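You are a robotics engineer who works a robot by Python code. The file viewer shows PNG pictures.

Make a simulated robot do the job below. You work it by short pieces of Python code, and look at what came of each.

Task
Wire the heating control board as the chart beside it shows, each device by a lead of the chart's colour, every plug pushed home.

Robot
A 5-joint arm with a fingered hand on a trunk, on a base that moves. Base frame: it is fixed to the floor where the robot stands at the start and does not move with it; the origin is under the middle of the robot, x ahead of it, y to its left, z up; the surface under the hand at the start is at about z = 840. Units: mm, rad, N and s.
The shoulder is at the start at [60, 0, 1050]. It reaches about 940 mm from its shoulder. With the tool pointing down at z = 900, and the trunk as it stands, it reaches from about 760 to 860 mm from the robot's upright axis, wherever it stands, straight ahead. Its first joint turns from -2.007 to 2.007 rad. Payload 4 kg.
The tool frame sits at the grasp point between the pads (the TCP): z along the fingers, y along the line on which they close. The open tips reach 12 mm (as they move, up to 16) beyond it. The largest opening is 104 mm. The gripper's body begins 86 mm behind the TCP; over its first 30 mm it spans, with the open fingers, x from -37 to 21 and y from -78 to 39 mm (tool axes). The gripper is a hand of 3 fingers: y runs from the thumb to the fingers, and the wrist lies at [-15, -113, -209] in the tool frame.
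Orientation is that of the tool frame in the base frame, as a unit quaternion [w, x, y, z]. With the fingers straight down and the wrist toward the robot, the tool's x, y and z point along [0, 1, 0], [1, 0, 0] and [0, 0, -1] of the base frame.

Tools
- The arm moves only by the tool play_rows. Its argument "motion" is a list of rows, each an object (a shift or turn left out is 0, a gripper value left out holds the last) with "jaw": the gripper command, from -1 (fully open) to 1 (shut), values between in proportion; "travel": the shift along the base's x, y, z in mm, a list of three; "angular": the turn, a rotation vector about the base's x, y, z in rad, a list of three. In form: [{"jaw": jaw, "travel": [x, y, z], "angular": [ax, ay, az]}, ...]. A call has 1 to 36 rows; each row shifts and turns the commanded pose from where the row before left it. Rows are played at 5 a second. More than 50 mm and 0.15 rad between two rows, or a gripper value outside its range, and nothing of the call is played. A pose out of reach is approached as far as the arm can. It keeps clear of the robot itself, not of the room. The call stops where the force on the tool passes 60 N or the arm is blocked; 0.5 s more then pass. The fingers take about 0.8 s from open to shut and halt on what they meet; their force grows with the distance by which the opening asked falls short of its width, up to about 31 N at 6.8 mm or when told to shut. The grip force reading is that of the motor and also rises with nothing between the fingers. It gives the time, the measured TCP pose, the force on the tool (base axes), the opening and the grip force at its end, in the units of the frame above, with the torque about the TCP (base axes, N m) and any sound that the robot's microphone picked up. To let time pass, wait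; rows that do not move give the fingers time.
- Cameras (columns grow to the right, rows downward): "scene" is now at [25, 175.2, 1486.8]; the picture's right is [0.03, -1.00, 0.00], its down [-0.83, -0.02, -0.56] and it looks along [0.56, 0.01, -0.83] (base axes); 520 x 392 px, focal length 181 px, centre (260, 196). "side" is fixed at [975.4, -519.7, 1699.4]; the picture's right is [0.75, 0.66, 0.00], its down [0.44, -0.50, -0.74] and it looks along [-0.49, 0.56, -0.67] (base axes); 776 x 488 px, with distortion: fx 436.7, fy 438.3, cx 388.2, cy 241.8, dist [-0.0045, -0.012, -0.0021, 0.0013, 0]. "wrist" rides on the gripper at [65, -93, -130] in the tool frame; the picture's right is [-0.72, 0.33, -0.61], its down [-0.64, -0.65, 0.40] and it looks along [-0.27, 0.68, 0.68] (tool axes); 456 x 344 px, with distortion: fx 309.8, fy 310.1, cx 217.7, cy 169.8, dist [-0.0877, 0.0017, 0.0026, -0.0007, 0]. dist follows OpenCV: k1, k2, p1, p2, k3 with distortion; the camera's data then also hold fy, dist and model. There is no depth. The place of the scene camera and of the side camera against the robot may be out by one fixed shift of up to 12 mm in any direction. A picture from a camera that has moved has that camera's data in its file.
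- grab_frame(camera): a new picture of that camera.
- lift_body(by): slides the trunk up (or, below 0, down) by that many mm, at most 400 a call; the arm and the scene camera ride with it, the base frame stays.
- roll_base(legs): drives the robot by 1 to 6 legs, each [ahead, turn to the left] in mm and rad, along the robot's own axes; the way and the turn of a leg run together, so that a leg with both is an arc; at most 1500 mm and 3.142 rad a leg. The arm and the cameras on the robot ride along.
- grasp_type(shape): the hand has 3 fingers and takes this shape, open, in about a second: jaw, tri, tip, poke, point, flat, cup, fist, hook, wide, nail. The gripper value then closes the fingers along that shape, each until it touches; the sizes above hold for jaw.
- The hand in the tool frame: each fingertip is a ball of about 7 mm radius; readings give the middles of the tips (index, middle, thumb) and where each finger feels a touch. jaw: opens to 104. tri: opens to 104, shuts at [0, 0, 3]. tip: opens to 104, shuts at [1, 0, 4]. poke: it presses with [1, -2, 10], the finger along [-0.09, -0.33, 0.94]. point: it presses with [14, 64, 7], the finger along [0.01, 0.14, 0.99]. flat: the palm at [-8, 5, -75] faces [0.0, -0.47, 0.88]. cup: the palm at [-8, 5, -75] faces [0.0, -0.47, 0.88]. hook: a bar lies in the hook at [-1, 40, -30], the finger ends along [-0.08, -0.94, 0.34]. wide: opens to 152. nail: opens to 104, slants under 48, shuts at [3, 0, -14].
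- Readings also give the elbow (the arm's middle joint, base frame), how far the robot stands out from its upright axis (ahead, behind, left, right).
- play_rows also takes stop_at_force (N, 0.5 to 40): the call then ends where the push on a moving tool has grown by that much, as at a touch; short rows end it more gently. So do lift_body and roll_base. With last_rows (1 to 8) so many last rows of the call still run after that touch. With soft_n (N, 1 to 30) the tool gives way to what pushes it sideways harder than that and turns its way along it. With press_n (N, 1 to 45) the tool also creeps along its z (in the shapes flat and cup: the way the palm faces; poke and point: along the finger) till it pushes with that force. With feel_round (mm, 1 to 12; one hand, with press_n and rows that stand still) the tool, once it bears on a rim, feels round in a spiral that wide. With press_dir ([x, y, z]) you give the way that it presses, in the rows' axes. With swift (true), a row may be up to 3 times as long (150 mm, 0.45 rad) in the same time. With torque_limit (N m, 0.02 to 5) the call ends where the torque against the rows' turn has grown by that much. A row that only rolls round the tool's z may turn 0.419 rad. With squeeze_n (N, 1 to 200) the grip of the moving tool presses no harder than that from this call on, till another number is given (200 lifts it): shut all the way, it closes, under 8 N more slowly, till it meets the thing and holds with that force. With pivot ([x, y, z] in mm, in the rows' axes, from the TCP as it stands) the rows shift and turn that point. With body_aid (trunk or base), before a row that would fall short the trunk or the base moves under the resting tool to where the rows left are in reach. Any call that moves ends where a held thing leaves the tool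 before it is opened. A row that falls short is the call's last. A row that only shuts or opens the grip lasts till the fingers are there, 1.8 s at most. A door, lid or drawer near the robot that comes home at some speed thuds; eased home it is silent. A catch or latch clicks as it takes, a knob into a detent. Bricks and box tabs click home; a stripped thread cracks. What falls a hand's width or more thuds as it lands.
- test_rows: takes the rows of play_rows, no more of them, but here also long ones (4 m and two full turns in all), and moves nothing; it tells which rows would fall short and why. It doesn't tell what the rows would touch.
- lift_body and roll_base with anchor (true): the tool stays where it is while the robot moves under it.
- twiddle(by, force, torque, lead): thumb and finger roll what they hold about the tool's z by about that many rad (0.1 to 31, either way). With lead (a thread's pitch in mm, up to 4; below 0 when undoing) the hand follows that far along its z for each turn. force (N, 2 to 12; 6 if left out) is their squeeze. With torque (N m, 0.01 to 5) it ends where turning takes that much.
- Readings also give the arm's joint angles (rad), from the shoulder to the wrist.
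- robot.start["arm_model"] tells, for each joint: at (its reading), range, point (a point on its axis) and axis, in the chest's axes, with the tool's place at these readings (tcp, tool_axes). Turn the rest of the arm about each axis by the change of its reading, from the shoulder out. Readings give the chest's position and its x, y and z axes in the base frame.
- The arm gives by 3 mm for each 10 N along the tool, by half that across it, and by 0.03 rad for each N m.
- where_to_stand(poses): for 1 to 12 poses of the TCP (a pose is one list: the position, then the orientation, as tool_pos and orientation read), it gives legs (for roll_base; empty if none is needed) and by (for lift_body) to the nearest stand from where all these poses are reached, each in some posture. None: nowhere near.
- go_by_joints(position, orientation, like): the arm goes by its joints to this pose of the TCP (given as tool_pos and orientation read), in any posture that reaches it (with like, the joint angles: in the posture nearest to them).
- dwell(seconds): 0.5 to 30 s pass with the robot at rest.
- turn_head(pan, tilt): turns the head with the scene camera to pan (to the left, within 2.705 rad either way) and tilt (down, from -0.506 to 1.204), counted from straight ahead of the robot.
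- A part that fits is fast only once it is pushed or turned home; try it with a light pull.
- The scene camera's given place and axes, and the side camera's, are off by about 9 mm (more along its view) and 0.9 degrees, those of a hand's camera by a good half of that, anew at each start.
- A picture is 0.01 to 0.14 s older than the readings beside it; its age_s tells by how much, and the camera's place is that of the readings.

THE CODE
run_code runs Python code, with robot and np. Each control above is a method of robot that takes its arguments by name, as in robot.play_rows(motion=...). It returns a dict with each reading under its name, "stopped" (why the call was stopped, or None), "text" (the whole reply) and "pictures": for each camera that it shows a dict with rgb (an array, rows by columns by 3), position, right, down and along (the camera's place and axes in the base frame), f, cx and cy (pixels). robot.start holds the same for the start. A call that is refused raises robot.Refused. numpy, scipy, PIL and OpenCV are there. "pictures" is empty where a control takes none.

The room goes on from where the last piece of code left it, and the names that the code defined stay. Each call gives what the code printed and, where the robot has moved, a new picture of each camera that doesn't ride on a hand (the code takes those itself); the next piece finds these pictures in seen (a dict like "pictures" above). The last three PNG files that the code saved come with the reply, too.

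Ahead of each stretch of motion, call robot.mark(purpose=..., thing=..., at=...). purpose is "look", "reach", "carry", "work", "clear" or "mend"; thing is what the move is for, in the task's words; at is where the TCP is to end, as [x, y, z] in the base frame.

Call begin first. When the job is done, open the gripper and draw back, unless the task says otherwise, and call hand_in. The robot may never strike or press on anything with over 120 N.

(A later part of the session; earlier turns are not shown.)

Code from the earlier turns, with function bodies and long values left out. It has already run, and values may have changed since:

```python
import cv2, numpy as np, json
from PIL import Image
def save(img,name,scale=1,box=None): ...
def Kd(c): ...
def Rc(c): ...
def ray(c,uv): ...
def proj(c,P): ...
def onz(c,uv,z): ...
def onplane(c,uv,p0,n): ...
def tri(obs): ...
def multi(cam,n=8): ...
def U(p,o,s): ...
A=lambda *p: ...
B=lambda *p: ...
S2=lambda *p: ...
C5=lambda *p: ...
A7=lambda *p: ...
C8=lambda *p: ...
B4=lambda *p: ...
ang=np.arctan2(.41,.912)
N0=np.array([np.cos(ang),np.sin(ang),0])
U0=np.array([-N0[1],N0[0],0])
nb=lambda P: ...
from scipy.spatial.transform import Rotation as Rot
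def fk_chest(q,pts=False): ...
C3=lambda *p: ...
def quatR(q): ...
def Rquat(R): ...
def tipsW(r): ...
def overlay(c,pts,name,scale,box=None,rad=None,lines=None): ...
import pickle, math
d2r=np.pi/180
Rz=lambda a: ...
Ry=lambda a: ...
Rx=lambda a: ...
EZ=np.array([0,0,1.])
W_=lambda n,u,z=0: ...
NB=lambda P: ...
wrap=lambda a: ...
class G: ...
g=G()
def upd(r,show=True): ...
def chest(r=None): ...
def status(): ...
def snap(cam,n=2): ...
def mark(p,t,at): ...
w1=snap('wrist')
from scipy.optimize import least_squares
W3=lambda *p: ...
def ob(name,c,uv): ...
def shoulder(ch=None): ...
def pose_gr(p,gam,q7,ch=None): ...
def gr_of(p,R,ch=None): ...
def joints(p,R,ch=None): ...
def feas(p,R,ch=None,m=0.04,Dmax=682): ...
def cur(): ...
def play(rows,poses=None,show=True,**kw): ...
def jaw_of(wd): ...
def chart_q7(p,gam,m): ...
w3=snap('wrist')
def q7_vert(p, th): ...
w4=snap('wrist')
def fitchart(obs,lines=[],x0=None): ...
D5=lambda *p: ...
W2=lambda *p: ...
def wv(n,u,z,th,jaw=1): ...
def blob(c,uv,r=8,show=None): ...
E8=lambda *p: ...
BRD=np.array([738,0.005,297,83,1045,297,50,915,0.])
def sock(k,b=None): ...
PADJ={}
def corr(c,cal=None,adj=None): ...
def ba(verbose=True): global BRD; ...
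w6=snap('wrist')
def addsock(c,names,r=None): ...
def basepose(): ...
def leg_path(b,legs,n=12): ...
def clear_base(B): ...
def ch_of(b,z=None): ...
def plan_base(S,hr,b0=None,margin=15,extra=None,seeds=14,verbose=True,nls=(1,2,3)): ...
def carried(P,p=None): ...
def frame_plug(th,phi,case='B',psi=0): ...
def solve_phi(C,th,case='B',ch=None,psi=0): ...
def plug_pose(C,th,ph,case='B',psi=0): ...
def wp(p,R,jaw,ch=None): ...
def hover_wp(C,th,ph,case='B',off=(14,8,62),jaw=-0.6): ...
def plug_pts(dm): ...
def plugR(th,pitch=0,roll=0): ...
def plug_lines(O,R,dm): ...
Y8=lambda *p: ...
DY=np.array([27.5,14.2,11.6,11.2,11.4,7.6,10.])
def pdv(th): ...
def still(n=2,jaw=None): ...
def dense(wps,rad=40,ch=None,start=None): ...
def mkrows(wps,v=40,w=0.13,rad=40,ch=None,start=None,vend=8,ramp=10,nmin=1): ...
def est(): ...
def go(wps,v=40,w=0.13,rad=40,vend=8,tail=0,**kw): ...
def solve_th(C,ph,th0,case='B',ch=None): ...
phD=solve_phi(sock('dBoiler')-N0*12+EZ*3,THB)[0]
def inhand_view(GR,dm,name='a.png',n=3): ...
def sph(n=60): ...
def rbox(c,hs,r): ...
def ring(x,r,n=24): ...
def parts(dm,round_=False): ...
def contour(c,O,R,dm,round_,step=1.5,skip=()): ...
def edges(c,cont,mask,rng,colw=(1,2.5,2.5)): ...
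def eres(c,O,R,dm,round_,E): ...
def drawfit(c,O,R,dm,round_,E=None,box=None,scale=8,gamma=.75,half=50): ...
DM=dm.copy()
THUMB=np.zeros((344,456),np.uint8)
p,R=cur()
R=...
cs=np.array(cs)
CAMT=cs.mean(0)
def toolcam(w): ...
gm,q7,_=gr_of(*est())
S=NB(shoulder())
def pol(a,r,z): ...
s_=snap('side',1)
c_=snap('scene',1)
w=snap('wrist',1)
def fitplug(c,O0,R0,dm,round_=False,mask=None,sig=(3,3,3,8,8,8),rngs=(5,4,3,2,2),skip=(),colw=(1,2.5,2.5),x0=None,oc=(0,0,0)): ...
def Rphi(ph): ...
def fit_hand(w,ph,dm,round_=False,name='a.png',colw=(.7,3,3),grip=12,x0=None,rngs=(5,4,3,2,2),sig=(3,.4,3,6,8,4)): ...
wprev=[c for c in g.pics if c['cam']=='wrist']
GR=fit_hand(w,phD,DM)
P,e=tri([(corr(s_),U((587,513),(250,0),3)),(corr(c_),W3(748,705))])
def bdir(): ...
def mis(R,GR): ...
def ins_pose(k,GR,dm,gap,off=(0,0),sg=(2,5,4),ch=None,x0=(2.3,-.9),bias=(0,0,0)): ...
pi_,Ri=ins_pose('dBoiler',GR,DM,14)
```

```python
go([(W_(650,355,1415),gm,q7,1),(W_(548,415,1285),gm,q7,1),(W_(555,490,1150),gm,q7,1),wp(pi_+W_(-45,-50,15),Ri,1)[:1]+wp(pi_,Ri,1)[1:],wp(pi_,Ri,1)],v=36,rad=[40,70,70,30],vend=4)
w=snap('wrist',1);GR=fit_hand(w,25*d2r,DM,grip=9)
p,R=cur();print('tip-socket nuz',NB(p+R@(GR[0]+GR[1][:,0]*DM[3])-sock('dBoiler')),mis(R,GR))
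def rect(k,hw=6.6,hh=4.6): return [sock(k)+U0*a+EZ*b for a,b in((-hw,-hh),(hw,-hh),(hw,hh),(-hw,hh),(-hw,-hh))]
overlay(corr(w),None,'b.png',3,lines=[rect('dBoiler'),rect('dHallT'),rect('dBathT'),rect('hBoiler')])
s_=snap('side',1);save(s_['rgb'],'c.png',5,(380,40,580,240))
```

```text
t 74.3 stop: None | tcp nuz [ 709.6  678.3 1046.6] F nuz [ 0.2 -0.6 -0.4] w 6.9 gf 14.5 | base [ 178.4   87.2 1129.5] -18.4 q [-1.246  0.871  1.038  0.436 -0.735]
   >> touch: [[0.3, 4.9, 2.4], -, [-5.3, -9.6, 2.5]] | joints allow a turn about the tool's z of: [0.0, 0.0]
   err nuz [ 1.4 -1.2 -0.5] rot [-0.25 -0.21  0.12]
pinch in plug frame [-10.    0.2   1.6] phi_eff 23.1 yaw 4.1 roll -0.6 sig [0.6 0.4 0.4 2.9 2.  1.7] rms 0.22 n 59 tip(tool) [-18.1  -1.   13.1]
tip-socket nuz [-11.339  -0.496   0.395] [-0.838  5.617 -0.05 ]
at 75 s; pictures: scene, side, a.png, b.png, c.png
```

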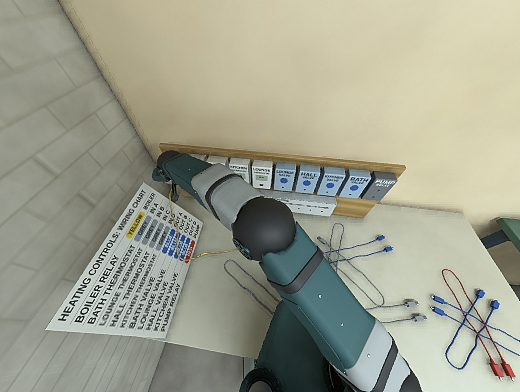

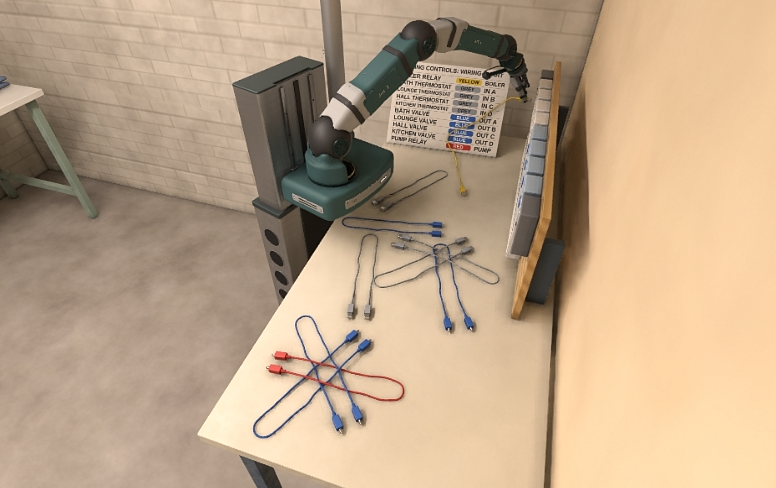

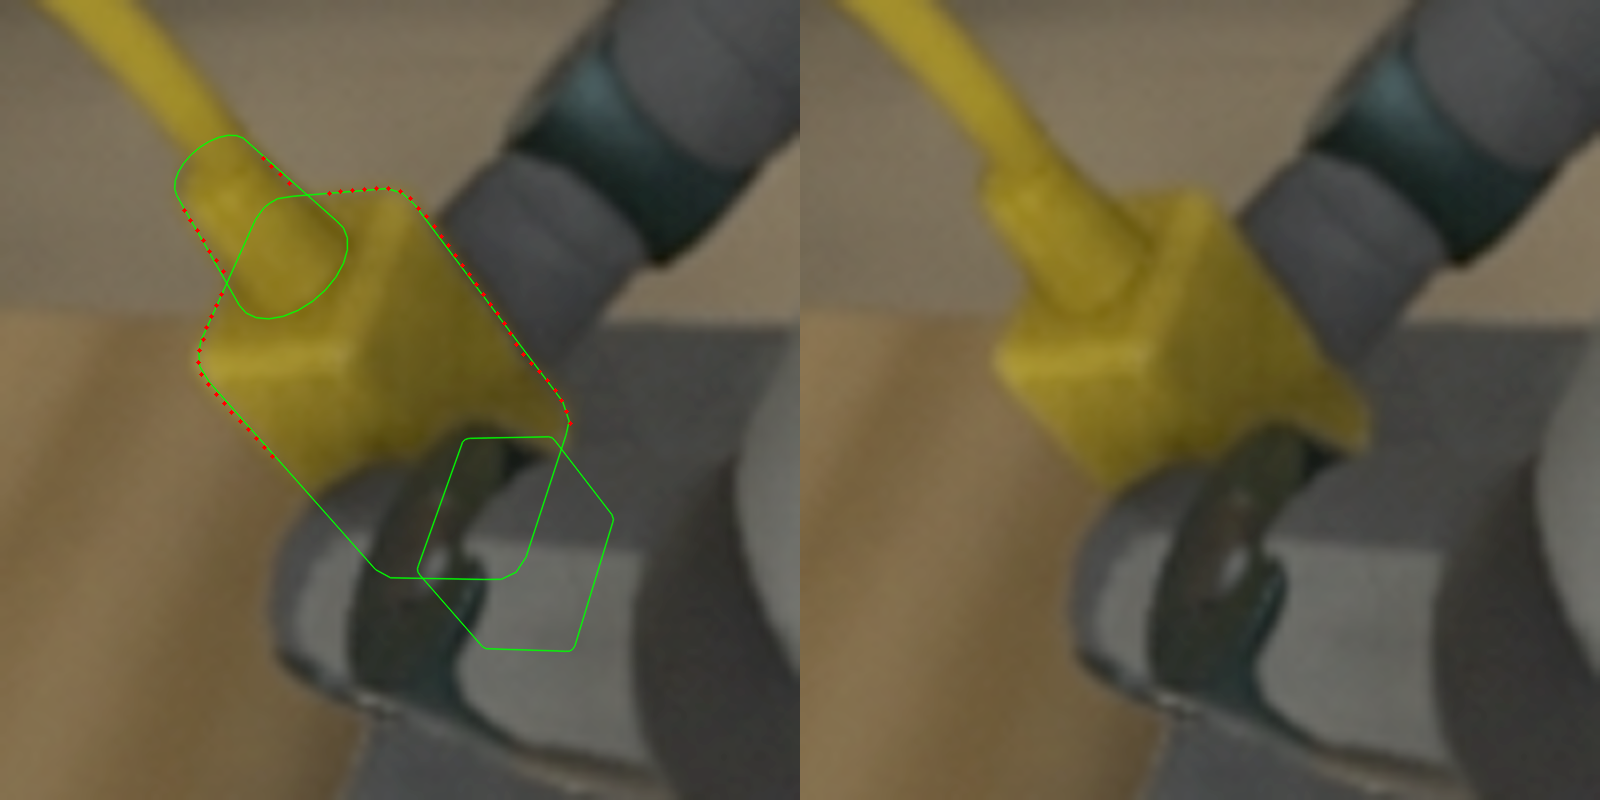

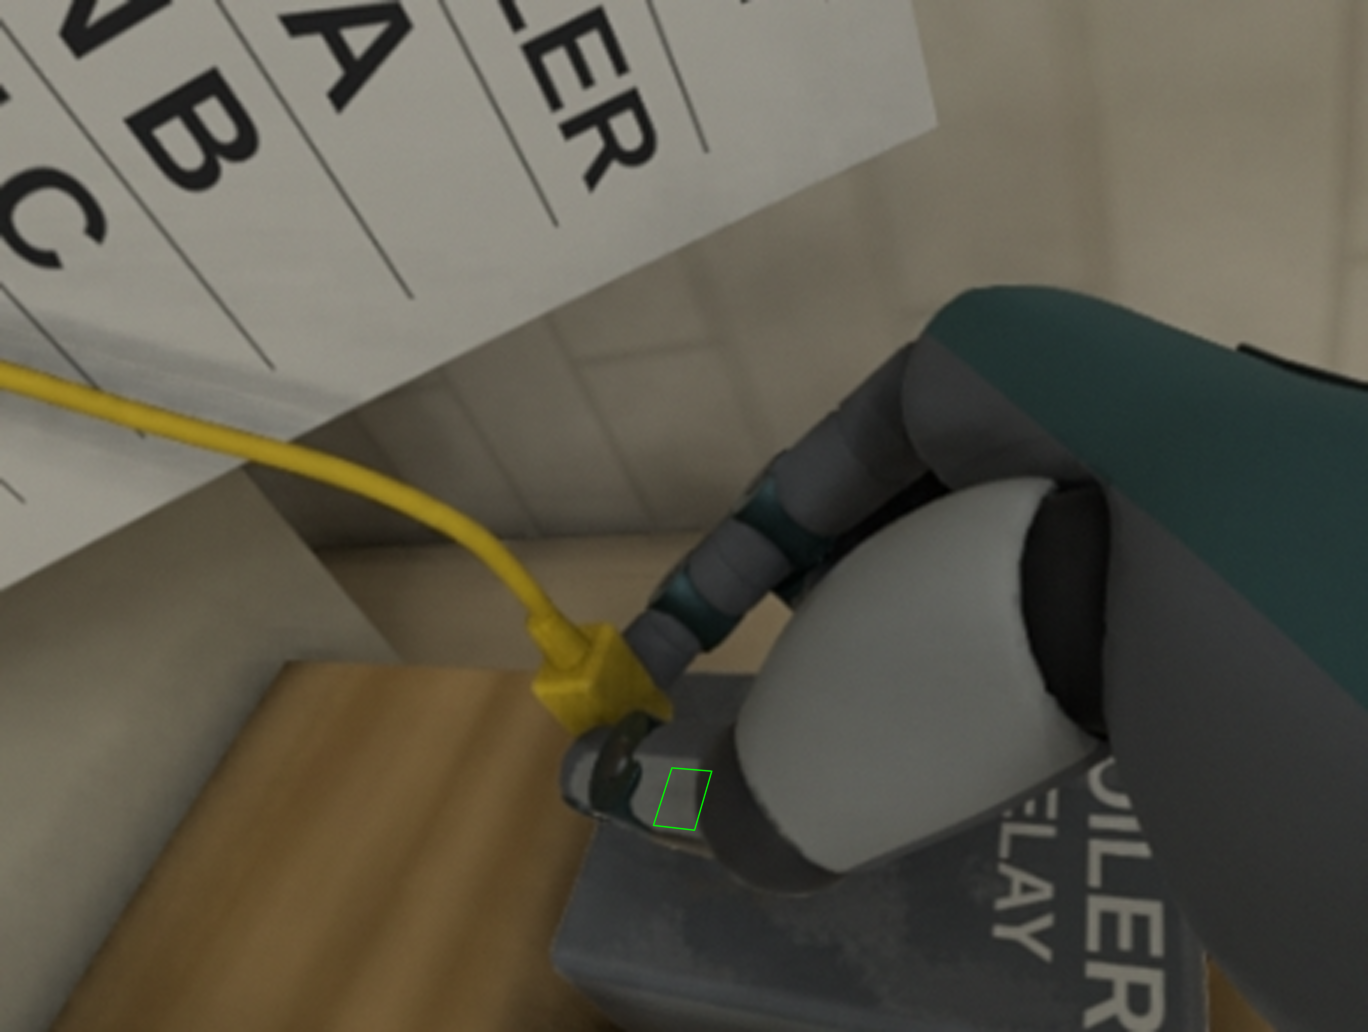

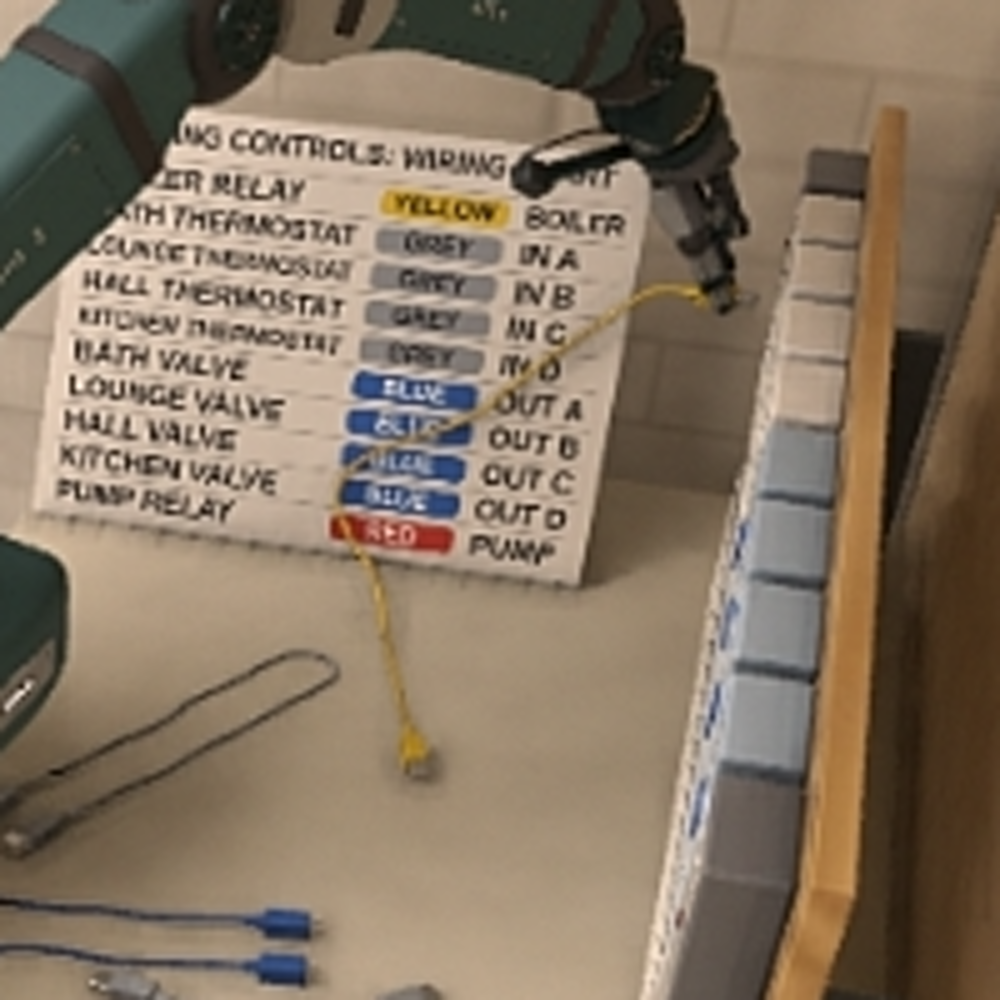

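```python
print(g.r['fingertips'])
def push(d,F=6,v=3,off=np.zeros(3),**kw):
    p,R=est();gm,q7,_=gr_of(p,R)
    return go([(p+bdir()*d+off,gm,q7,g.jaw)],v=v,vend=v,stop_at_force=F,**kw)
def report(k,dm,ph,name='a.png',grip=9,round_=False,**kw):
    w=snap('wrist',1);GR=fit_hand(w,ph,dm,round_,name=name,grip=grip,**kw);p,R=cur()
    print('tip-socket nuz',NB(p+R@(GR[0]+GR[1][:,0]*dm[3])-sock(k)).round(1),'mis',mis(R,GR).round(1),'tips',g.r['fingertips'][0],g.r['fingertips'][2]);return GR
mark('work','yellow lead',cur()[0]+bdir()*22)
push(24,7,off=U0*0.3)
GR=report('dBoiler',DM,24*d2r)
```

```text
[[1.1, 8.8, 2.7], [-9.2, -1.9, -60.9], [-7.6, -13.2, 1.8]]
t 77.1 stop: stopped in row 7: the force on the tool changed by as much as was asked; the commanded pose now lies on the row's line, as far along as the tool got | tcp nuz [ 719.4  680.  1046. ] F nuz [-4.8  0.5 -1.4] w 9.2 gf 26.5 | base [ 178.    87.5 1129.5] -18.4 q [-1.236  0.901  0.983  0.463 -0.731]
   >> touch: [[0.9, 6.3, 3.5], -, [1.0, -8.6, 2.8]] | joints allow a turn about the tool's z of: [0.0, 0.0] | stopped in row 7: the force on the tool changed by as much as was asked; the commanded pose now lies on the row's line, as far along as the tool got
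   err nuz [-13.5   1.1  -0.8] rot [-0.16  0.03  0.71]
pinch in plug frame [-7.5  0.2  1.7] phi_eff 28.0 yaw -0.6 roll 3.3 sig [0.6 0.4 0.4 2.8 2.2 2.2] rms 0.20 n 64 tip(tool) [-15.   -2.7  13.6]
tip-socket nuz [-4.2 -0.5 -2.2] mis [ 3.3  0.7 -5.4] tips [0.7, 9.5, 3.3] [1.6, -14.3, 2.7]
at 77 s; pictures: scene, side, a.png
```

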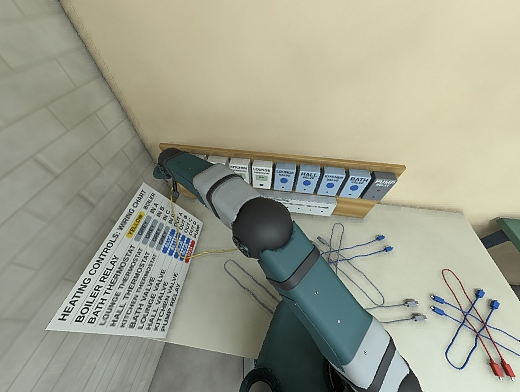

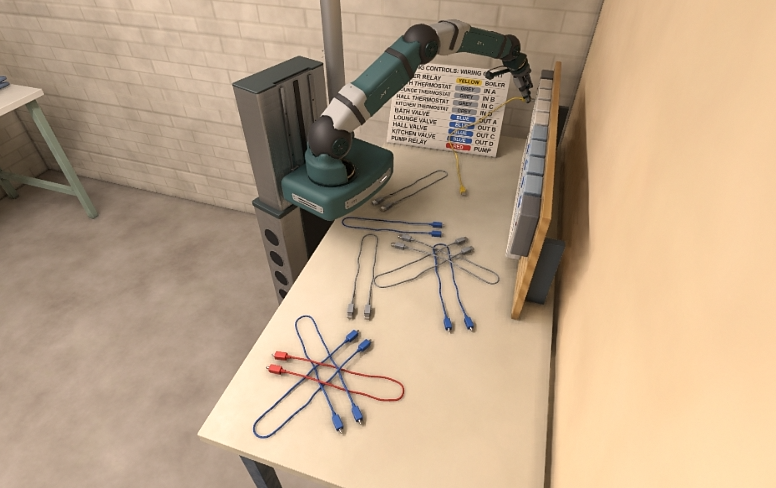

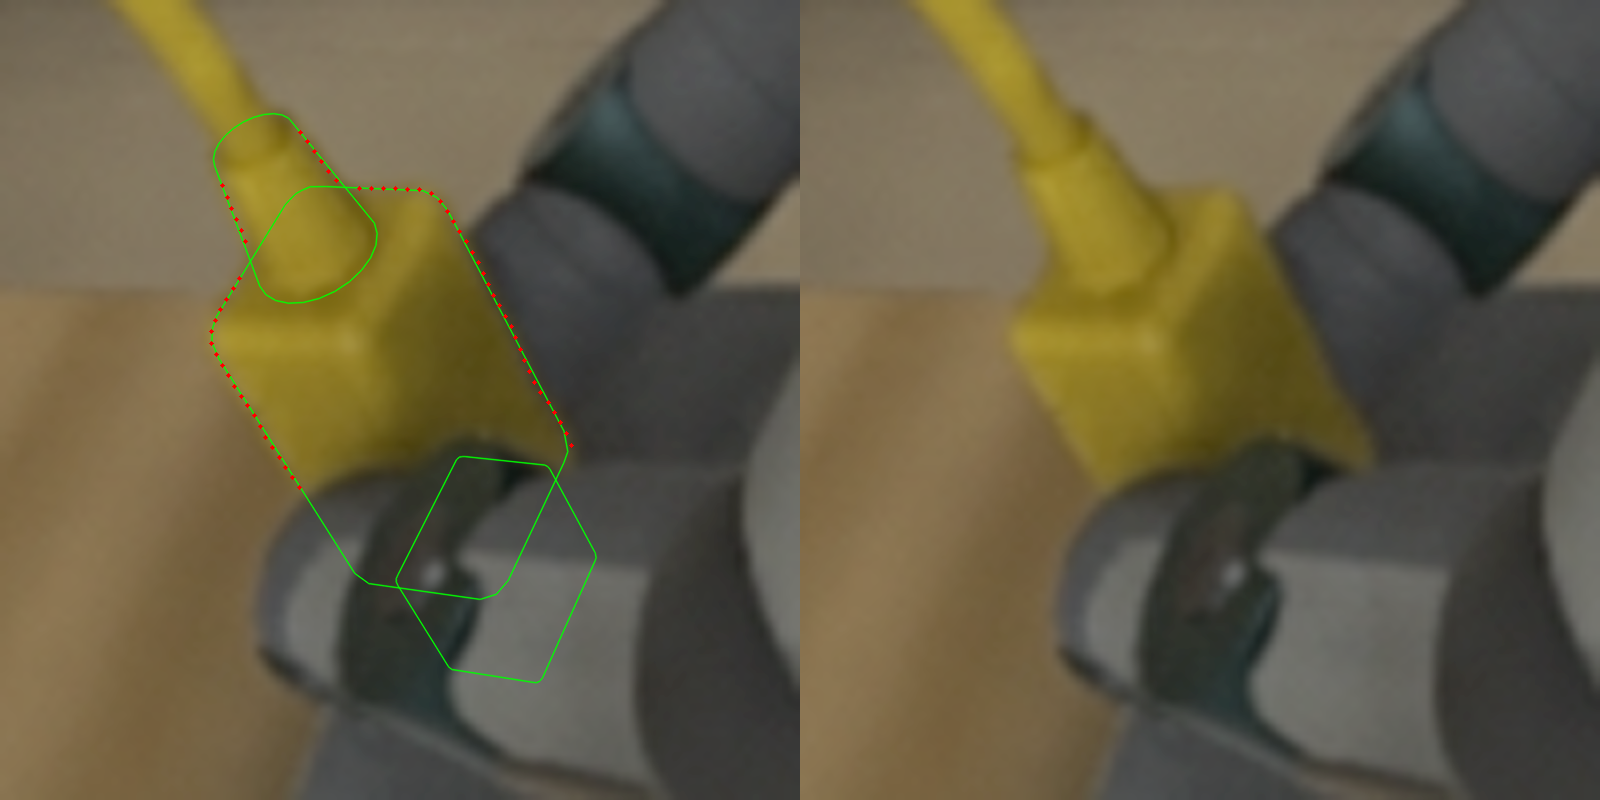

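```python
def ortho(c,P0,hu=50,z0=-40,z1=100,res=.25,dn=0):
    uu,zz=np.meshgrid(np.arange(hu,-hu-.01,-res),np.arange(z1,z0-.01,-res))
    ub=W_(BRD[1],1);P=P0+N0*dn+uu.reshape(-1,1)*ub+zz.reshape(-1,1)*EZ
    K,d=Kd(c);Q=(P-c['position'])@Rc(c).T;x,y=Q[:,0]/Q[:,2],Q[:,1]/Q[:,2];r2=x*x+y*y;k=1+d[0]*r2+d[1]*r2*r2
    X=(x*k+2*d[2]*x*y+d[3]*(r2+2*x*x))*K[0,0]+K[0,2];Y=(y*k+d[2]*(r2+2*y*y)+2*d[3]*x*y)*K[1,1]+K[1,2];X[(r2>2)|(Q[:,2]<10)]=-10
    im=cv2.remap(c['rgb'],X.astype(np.float32).reshape(uu.shape),Y.astype(np.float32).reshape(uu.shape),cv2.INTER_CUBIC)
    return im
def grid(im,hu=50,z1=100,res=.25,st=10):
    im=(255*(im/255.)**.7).astype(np.uint8).copy()
    for a in np.arange(-200,201,st):
        for b in np.arange(-200,201,st): cv2.drawMarker(im,(int(round((hu-a)/res)),int(round((z1-b)/res))),(255,0,0) if a or b else (0,255,0),0,5)
    return im
wl=[c for c in g.pics if c['cam']=='wrist'];wa,wb=wl[-2],wl[-1]
ims=[grid(ortho(corr(c,None,PADJ.get(c['id'])),sock(k))) for c,k in((w3,'dBathT'),(w6,'dKitT'),(w1,'dBoiler'),(w4,'dKitT'),(wa,'dBoiler'),(wb,'dBoiler'))]
Image.fromarray(np.vstack([np.hstack(ims[:3]),np.hstack(ims[3:])])).save('a.png')
for c in(wa,wb): print(NB(corr(c)['position']-sock('dBoiler')), NB(c['position']-np.array(c['r']['tool_pos'])-quatR(c['r']['orientation'])@CAMT[:3]))
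```

```text
[-158.481  -79.976   85.837] [ 1.616  0.946 -0.466]
[-148.721  -77.795   85.835] [ 2.429 -0.253 -0.221]
at 77 s; pictures: a.png
```

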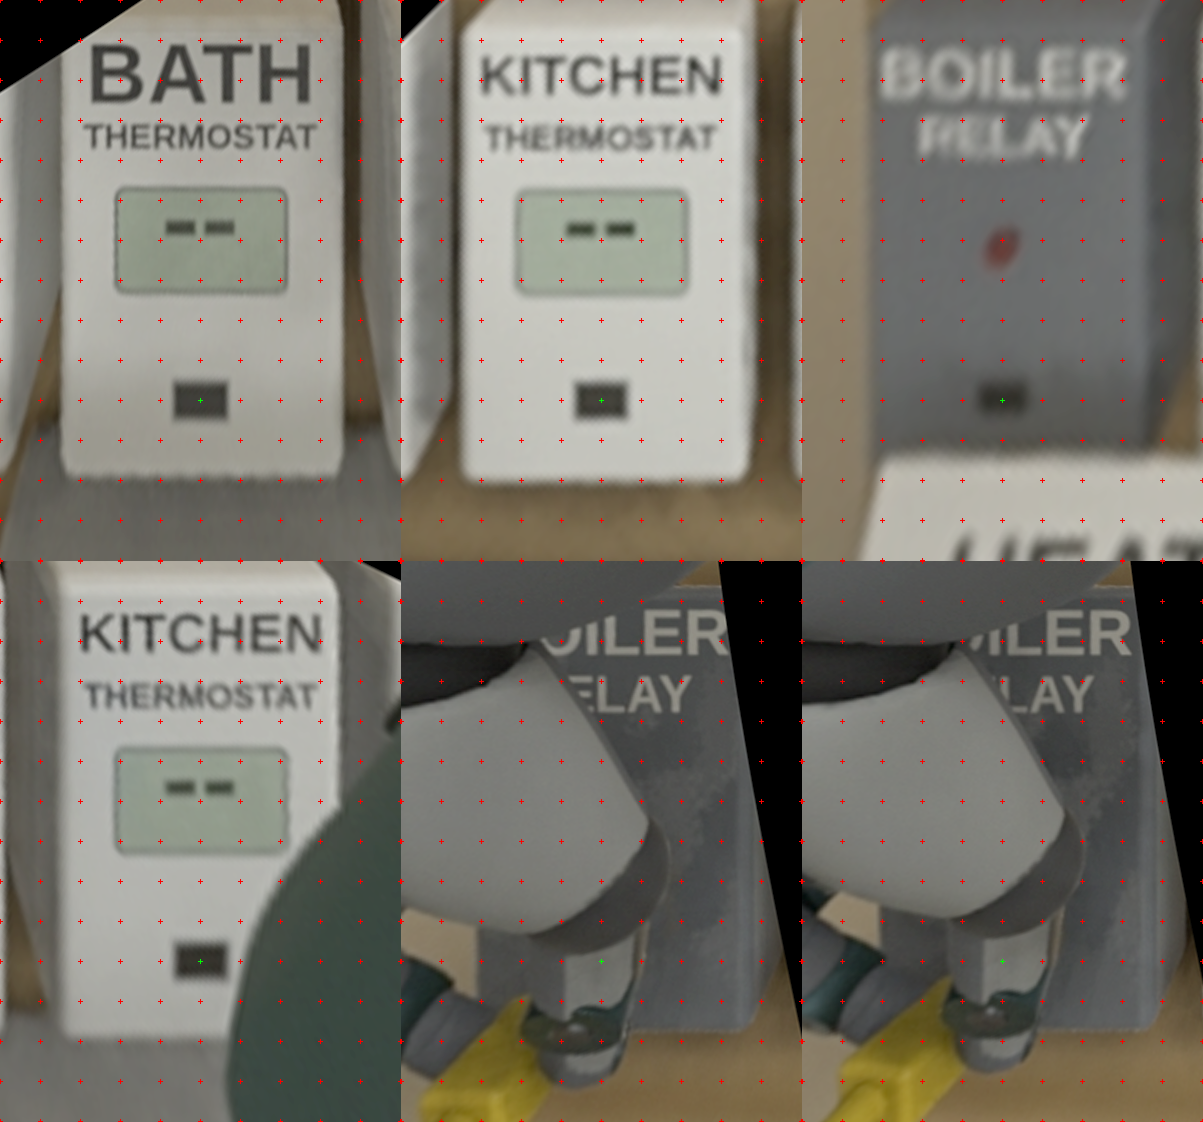

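```python
s2=snap('side',4);p,R=cur()
a=overlay(corr(s2),tipsW(g.r)[[0,2]],None,24,(512,85,545,115),6,lines=plug_lines(p+R@GR[0],R@GR[1],DY)+[rect('dBoiler')]);b=overlay(corr(s2),None,None,24,(512,85,545,115));b0=overlay(corr(s_),None,None,24,(512,85,545,115))
Image.fromarray(np.vstack([np.hstack([a,b]),np.hstack([b0,b0*0])])).save('a.png')
for c in wl[-5:]:
    print(c['r']['time_s'],c['r']['fingertips'],c['r'].get('touch'));fit_hand(c,30*d2r,DM,name=None,grip=9,sig=(6,4,6,6,8,4))
a=overlay(toolcam(wb),np.array(wb['r']['fingertips'])[[0,2]],'b.png',8,(155,170,255,280),7)
print(robot.grab_frame(camera='wrist')['text'])
```

```text
52.1 [[0.9, 12.5, 3.9], [-8.5, -3.6, -52.1], [0.3, -15.7, 3.4]] [[1.4, 6.9, 3.8], None, [0.0, -8.9, 3.3]]
pinch in plug frame [-6.1  2.   0.7] phi_eff 36.6 yaw -1.0 roll 4.4 sig [1.2 1.2 1.  2.8 1.9 2.5] rms 0.27 n 61 tip(tool) [-12.6  -3.8  14.2]
54.7 [[0.7, 10.9, 4.1], [-7.9, -2.0, -58.1], [0.5, -12.4, 3.1]] [[0.6, 6.3, 2.2], None, [-0.1, -7.4, 2.8]]
pinch in plug frame [-7.5  2.   0.5] phi_eff 30.8 yaw 0.3 roll -0.5 sig [1.1 1.  0.9 2.6 1.7 1.9] rms 0.19 n 61 tip(tool) [-15.1  -2.6  13.3]
63.1 [[0.9, 10.0, 3.6], [-7.6, -1.5, -59.2], [-0.5, -14.9, 2.7]] [[1.7, 6.2, 2.5], None, [0.8, -9.1, 2.9]]
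pinch in plug frame [-9.1 -0.5  1.8] phi_eff 25.2 yaw 1.9 roll -0.4 sig [1.  0.9 0.8 2.9 1.8 1.8] rms 0.19 n 62 tip(tool) [-16.8  -1.3  13.5]
74.3 [[1.1, 8.8, 2.7], [-9.2, -1.9, -60.9], [-7.6, -13.2, 1.8]] [[0.3, 4.9, 2.4], None, [-5.3, -9.6, 2.5]]
pinch in plug frame [-8.7  1.3  0.5] phi_eff 23.8 yaw 4.3 roll -1.4 sig [1.  0.9 0.9 2.7 2.3 2.2] rms 0.18 n 60 tip(tool) [-17.3  -2.   11.8]
77.1 [[0.7, 9.5, 3.3], [-8.9, -2.1, -58.6], [1.6, -14.3, 2.7]] [[0.9, 6.3, 3.5], None, [1.0, -8.6, 2.8]]
pinch in plug frame [-6.8  0.9  1. ] phi_eff 28.1 yaw -0.6 roll 2.9 sig [0.9 0.9 0.8 2.9 2.4 2.4] rms 0.18 n 64 tip(tool) [-14.7  -3.4  12.7]
taken
at 77 s; pictures: a.png, b.png
```

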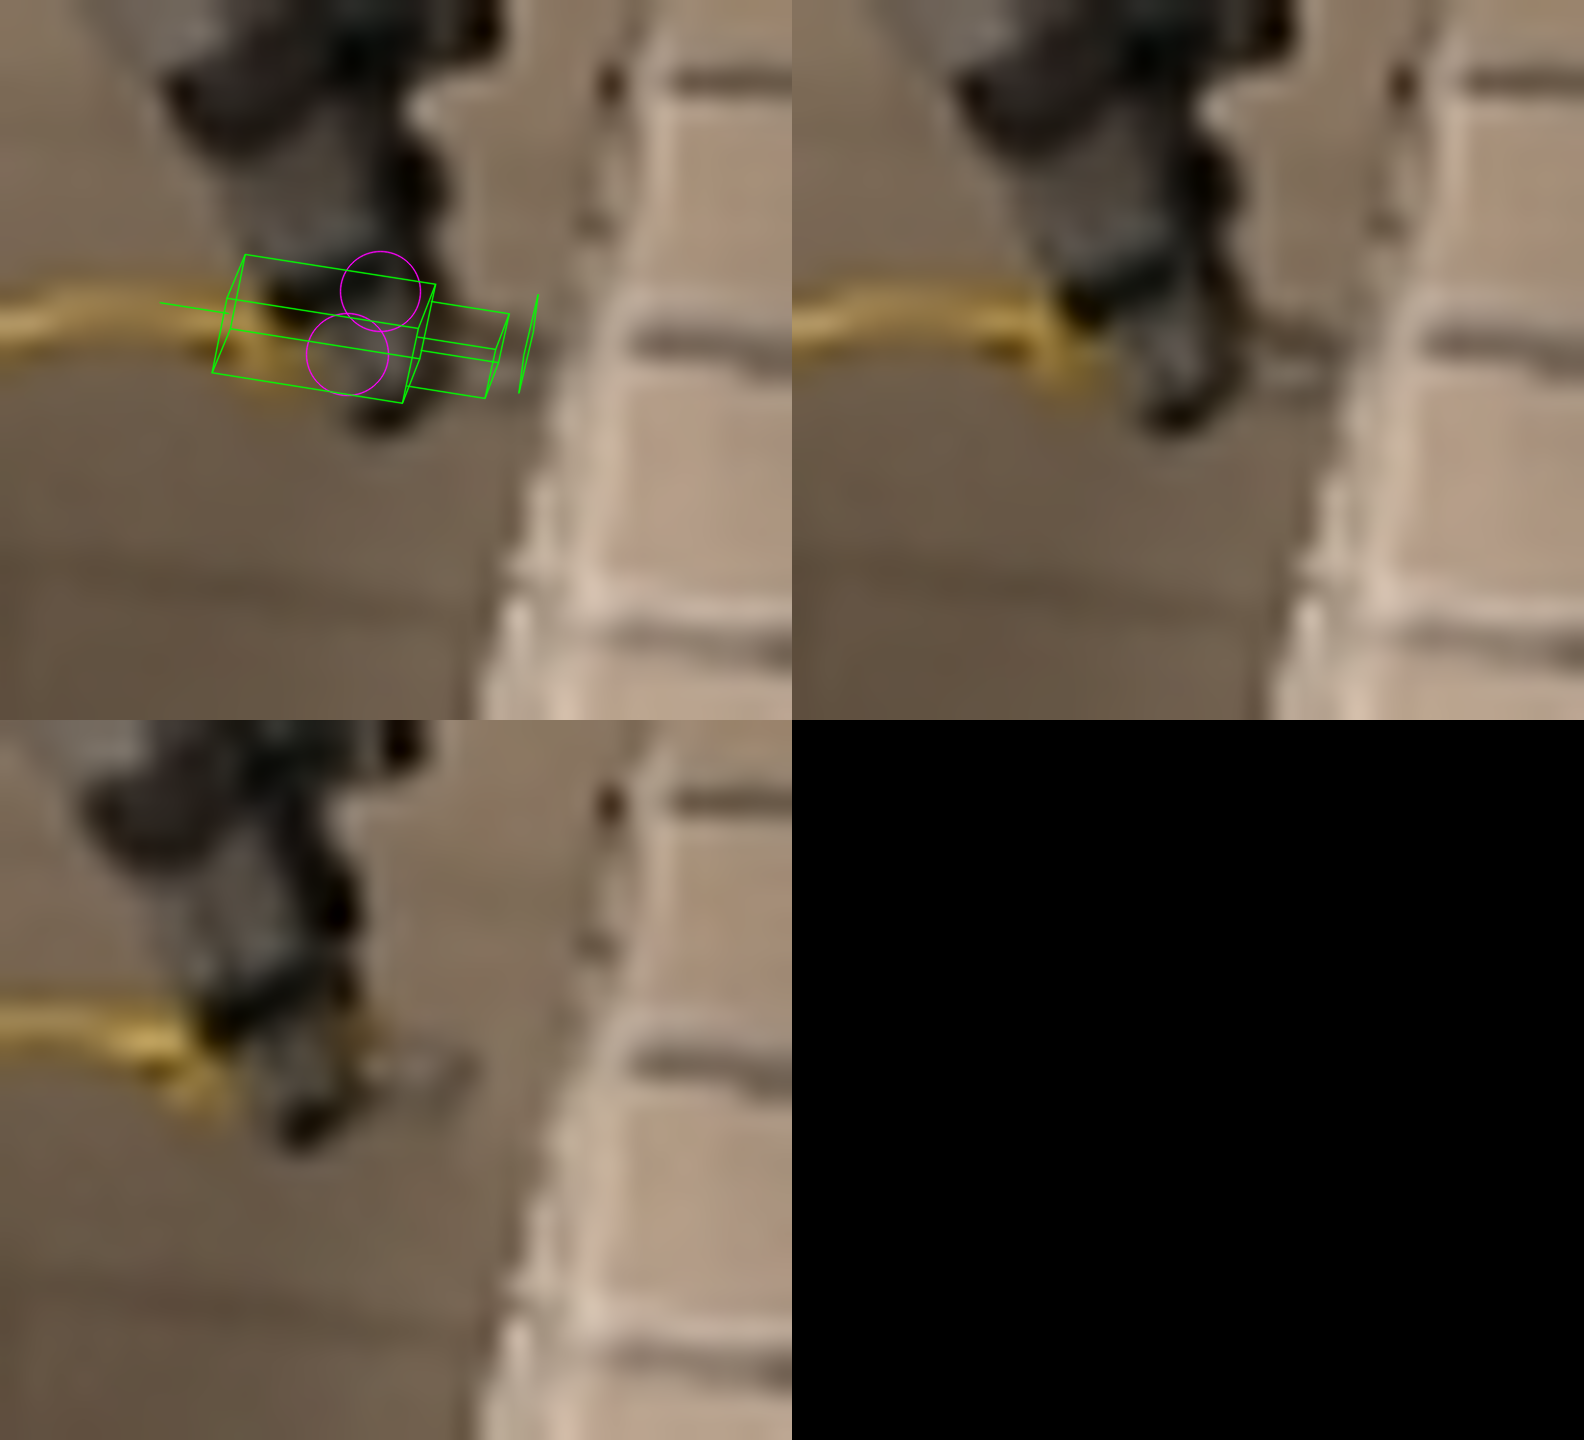

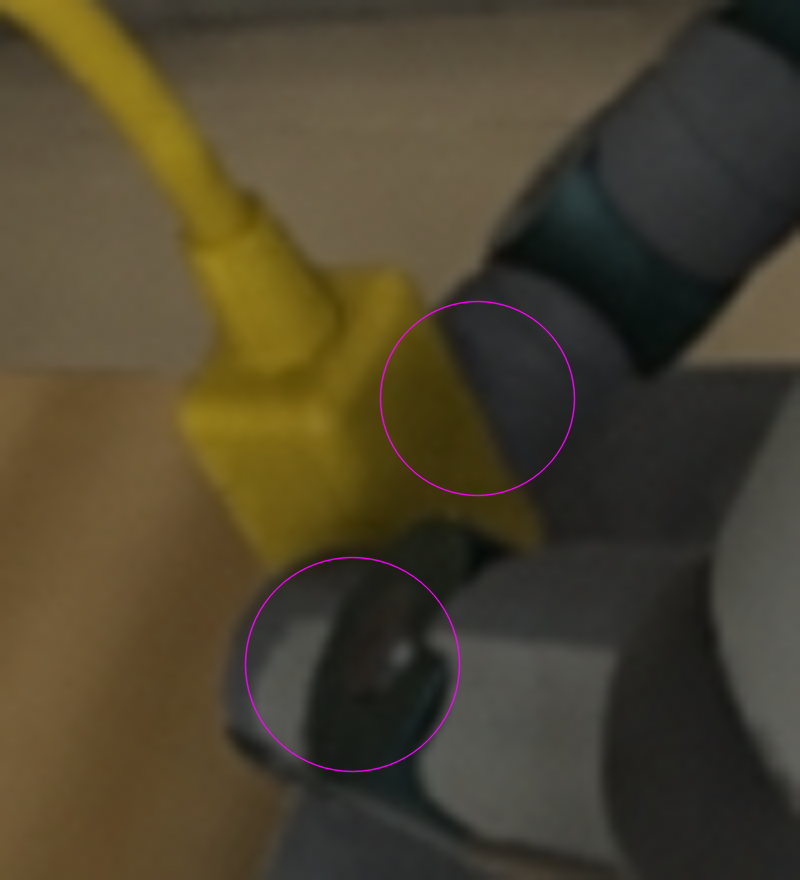

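```python
def fit_hand(w,ph,dm,round_=False,name='a.png',colw=(.7,3,3),grip=12,x0=None,rngs=(5,4,3,2,2),sig=(3,.6,3,6,8,4),ymid=None):
    c=toolcam(w);ft=np.array(w['r']['fingertips']);tc=w['r'].get('touch');ys=[(ft[0,1]+ft[2,1])/2,-1.2]
    if tc and tc[0] and tc[2]: ys.append((tc[0][1]+tc[2][1])/2)
    Cc=np.array([0.5,np.mean(ys) if ymid is None else ymid,3.4]);R0=Rphi(ph)
    O0=Cc+R0@np.array([grip,0,-1.5])
    O,R,inf=fitplug(c,O0,R0,dm,round_,THUMB,sig=sig,skip=(2,),colw=colw,oc=(-grip,0,0),x0=x0,rngs=rngs)
    Cp=R.T@(Cc-O);pe=math.atan2(R[2,0],-R[0,0])
    print('pinch in plug',Cp.round(1),'phi %.1f yaw %.1f roll %.1f'%(pe/d2r,math.asin(R[1,0])/d2r,inf['x'][3]),'rms %.2f n %d'%(inf['rms'],inf['n']),'tip(tool)',(O+R[:,0]*dm[3]).round(1),'ys',np.round(ys,1))
    if name: Image.fromarray(drawfit(c,O,R,dm,round_,inf['E'])).save(name)
    return O,R
mark('mend','yellow lead',cur()[0]+bdir()*11)
p,R=est();gm,q7,_=gr_of(p,R)
go([(p-bdir()*4,gm,q7,1),(p-bdir()*4+EZ*3.2,gm,q7,1)],v=4,rad=1)
GR=report('dBoiler',DM,27*d2r)
```

```text
t 78.6 stop: None | tcp nuz [ 719.4  678.3 1049. ] F nuz [-0.3 -0.7  0. ] w 10.7 gf 14.0 | base [ 178.4   87.3 1129.5] -18.4 q [-1.239  0.887  0.998  0.461 -0.73 ]
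   >> touch: [[2.8, 6.2, 4.4], -, [-0.2, -7.9, 2.7]] | joints allow a turn about the tool's z of: [0.0, 0.0]
   err nuz [ 4.  -1.8 -0.2] rot [ 0.15 -0.02 -0.12]
pinch in plug [-8.9  0.3  1.9] phi 24.4 yaw 5.3 roll -2.9 rms 0.20 n 61 tip(tool) [-16.8   0.3  13.3] ys [-1.4 -1.2 -0.8]
tip-socket nuz [-2.5  0.7  1.9] mis [-2.9  4.1  0.6] tips [4.2, 10.3, 4.1] [-1.6, -13.1, 2.8]
at 79 s; pictures: scene, side, a.png
```

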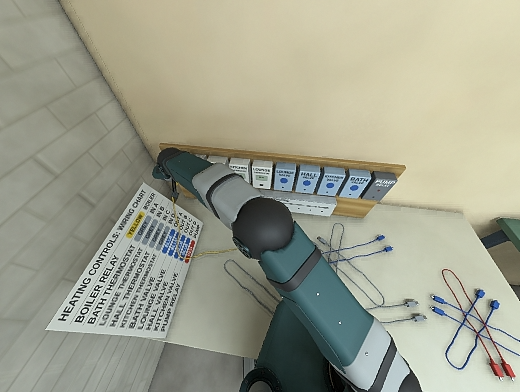

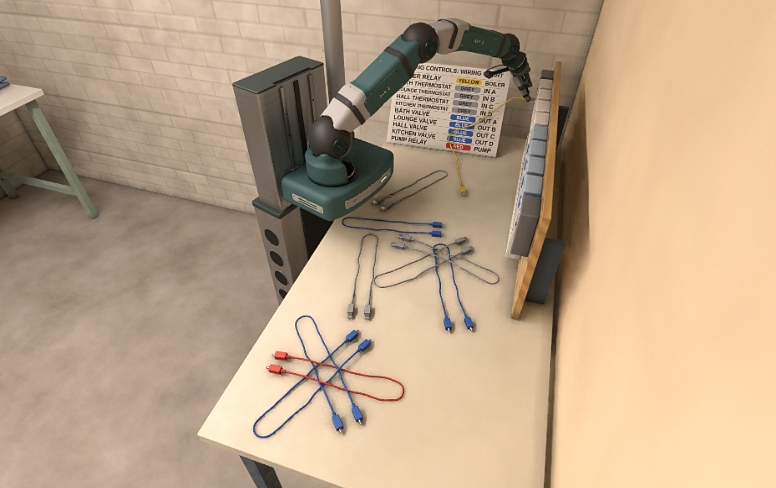

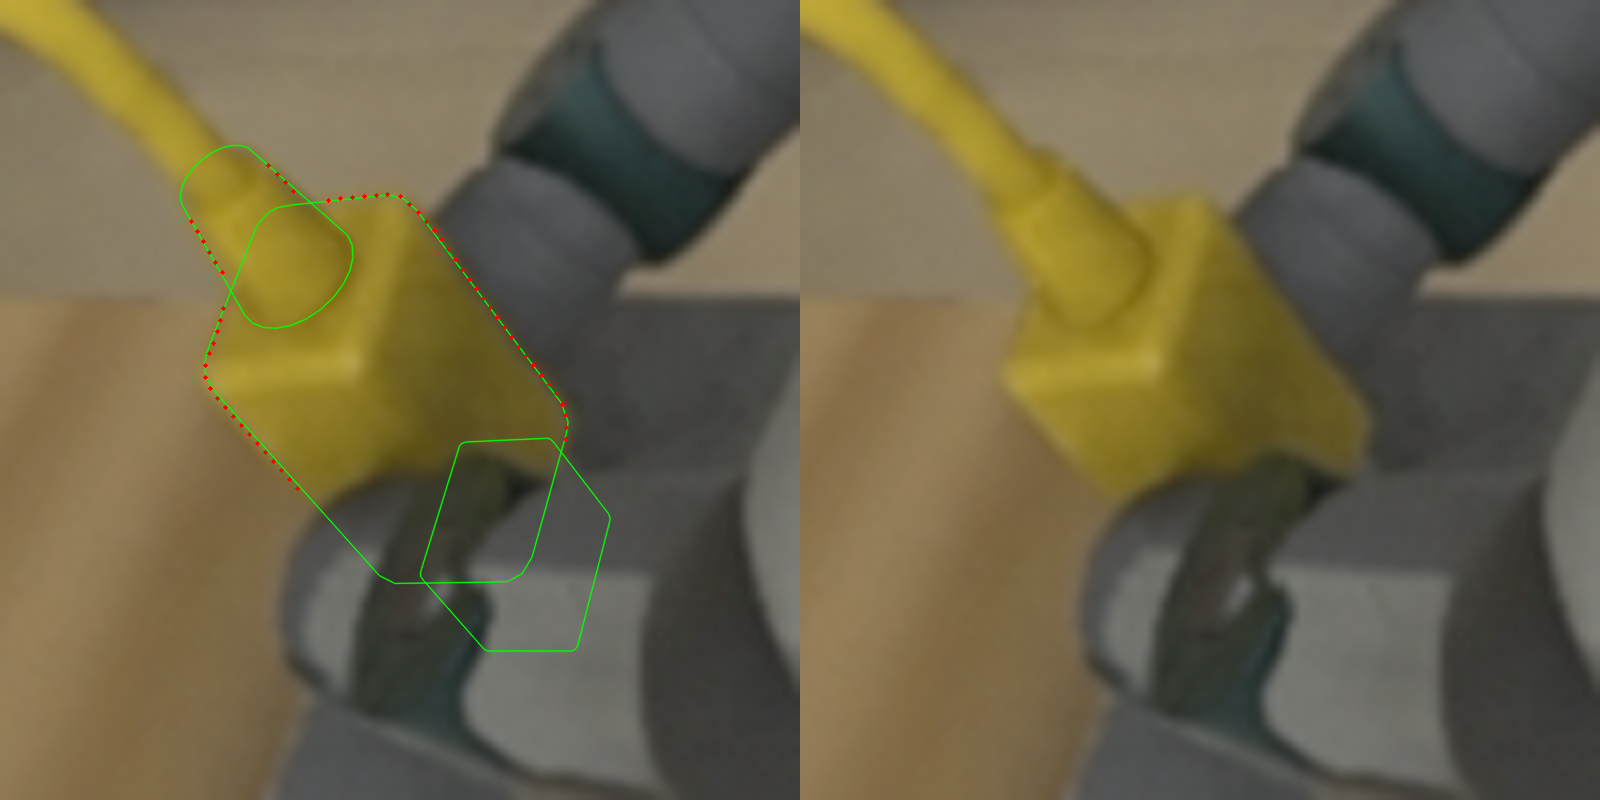

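```python
mark('work','yellow lead',cur()[0]+bdir()*13)
r=play(still(3,1),press_n=12,feel_round=4,press_dir=[float(x) for x in bdir()]);g.cmd=None
print(r['text'])
GR=report('dBoiler',DM,27*d2r)
s2=snap('side',2);save(s2['rgb'],'b.png',24,(512,85,545,115))
```

```text
t 82.7 stop: stopped in row 3: it sank and bears again, or is held from two sides; the commanded pose is now the measured one | tcp nuz [ 730.4  679.4 1050.2] F nuz [-5.7 -0.4  0.5] w 9.4 gf 30.6 | base [ 177.9   87.2 1129.5] -18.4 q [-1.227  0.942  0.887  0.545 -0.738]
   >> mean force: [-4.61, -1.86, 0.39] | touch: [[1.0, 6.0, 3.5], -, [2.0, -8.5, 3.2]] | out of reach, approached as far as the arm can: row 3 (row 3: the arm can't take that pose from this posture; short by 0.0 mm and 0.0 rad) | joints allow a turn about the tool's z of: [0.0, 0.0] | the tool went since the first touch: [8.9, 3.0, 0.7] | stopped in row 3: it sank and bears again, or is held from two sides; the commanded pose is now the measured one
time_s: 82.7
tool_pos: [387.6, 919.1, 1050.2]
orientation: [0.24, -0.16, 0.957, 0.029]
contact_force: [-5.0, -2.7, 0.5]
mean force: [-4.61, -1.86, 0.39]
torque: [0.01, 0.03, 0.03]
grip_width: 9.4
gripper_force: 30.6
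shape: tip
fingertips: [[1.2, 9.9, 3.4], [-8.9, -2.1, -58.6], [2.5, -13.4, 2.6]]
touch: [[1.0, 6.0, 3.5], -, [2.0, -8.5, 3.2]]
joint angles: [-1.227, 0.942, 0.0, 0.887, 0.0, 0.545, -0.738]
elbow: [257.7, 447.2, 1299.2]
out of reach, approached as far as the arm can: row 3 (row 3: the arm can't take that pose from this posture; short by 0.0 mm and 0.0 rad)
joints allow a turn about the tool's z of: [0.0, 0.0]
the tool went since the first touch: [8.9, 3.0, 0.7]
trunk travel left (down, up): [-643.0, 347.0]
robot x, y, heading: [127.8, 153.1, 0.1]
stands out: [352.0, 286.0, 774.0, 326.0]
chest position: [126.5, 152.5, 1129.5]
chest axes: [[0.9949, 0.1004, 0.0006], [-0.1004, 0.9949, 0.0], [-0.0006, -0.0001, 1.0]]
head pan, tilt: [0.45, 0.902]
stopped in row 3: it sank and bears again, or is held from two sides; the commanded pose is now the measured one
pinch in plug [-6.5  0.5  2.1] phi 27.8 yaw -3.1 roll 3.0 rms 0.24 n 71 tip(tool) [-13.9  -2.7  13.3] ys [-1.8 -1.2 -1.2]
tip-socket nuz [ 5.7 -1.3  1.6] mis [ 1.8  0.4 -8.1] tips [1.2, 9.9, 3.4] [2.5, -13.4, 2.6]
at 83 s; pictures: scene, side, a.png, b.png
```

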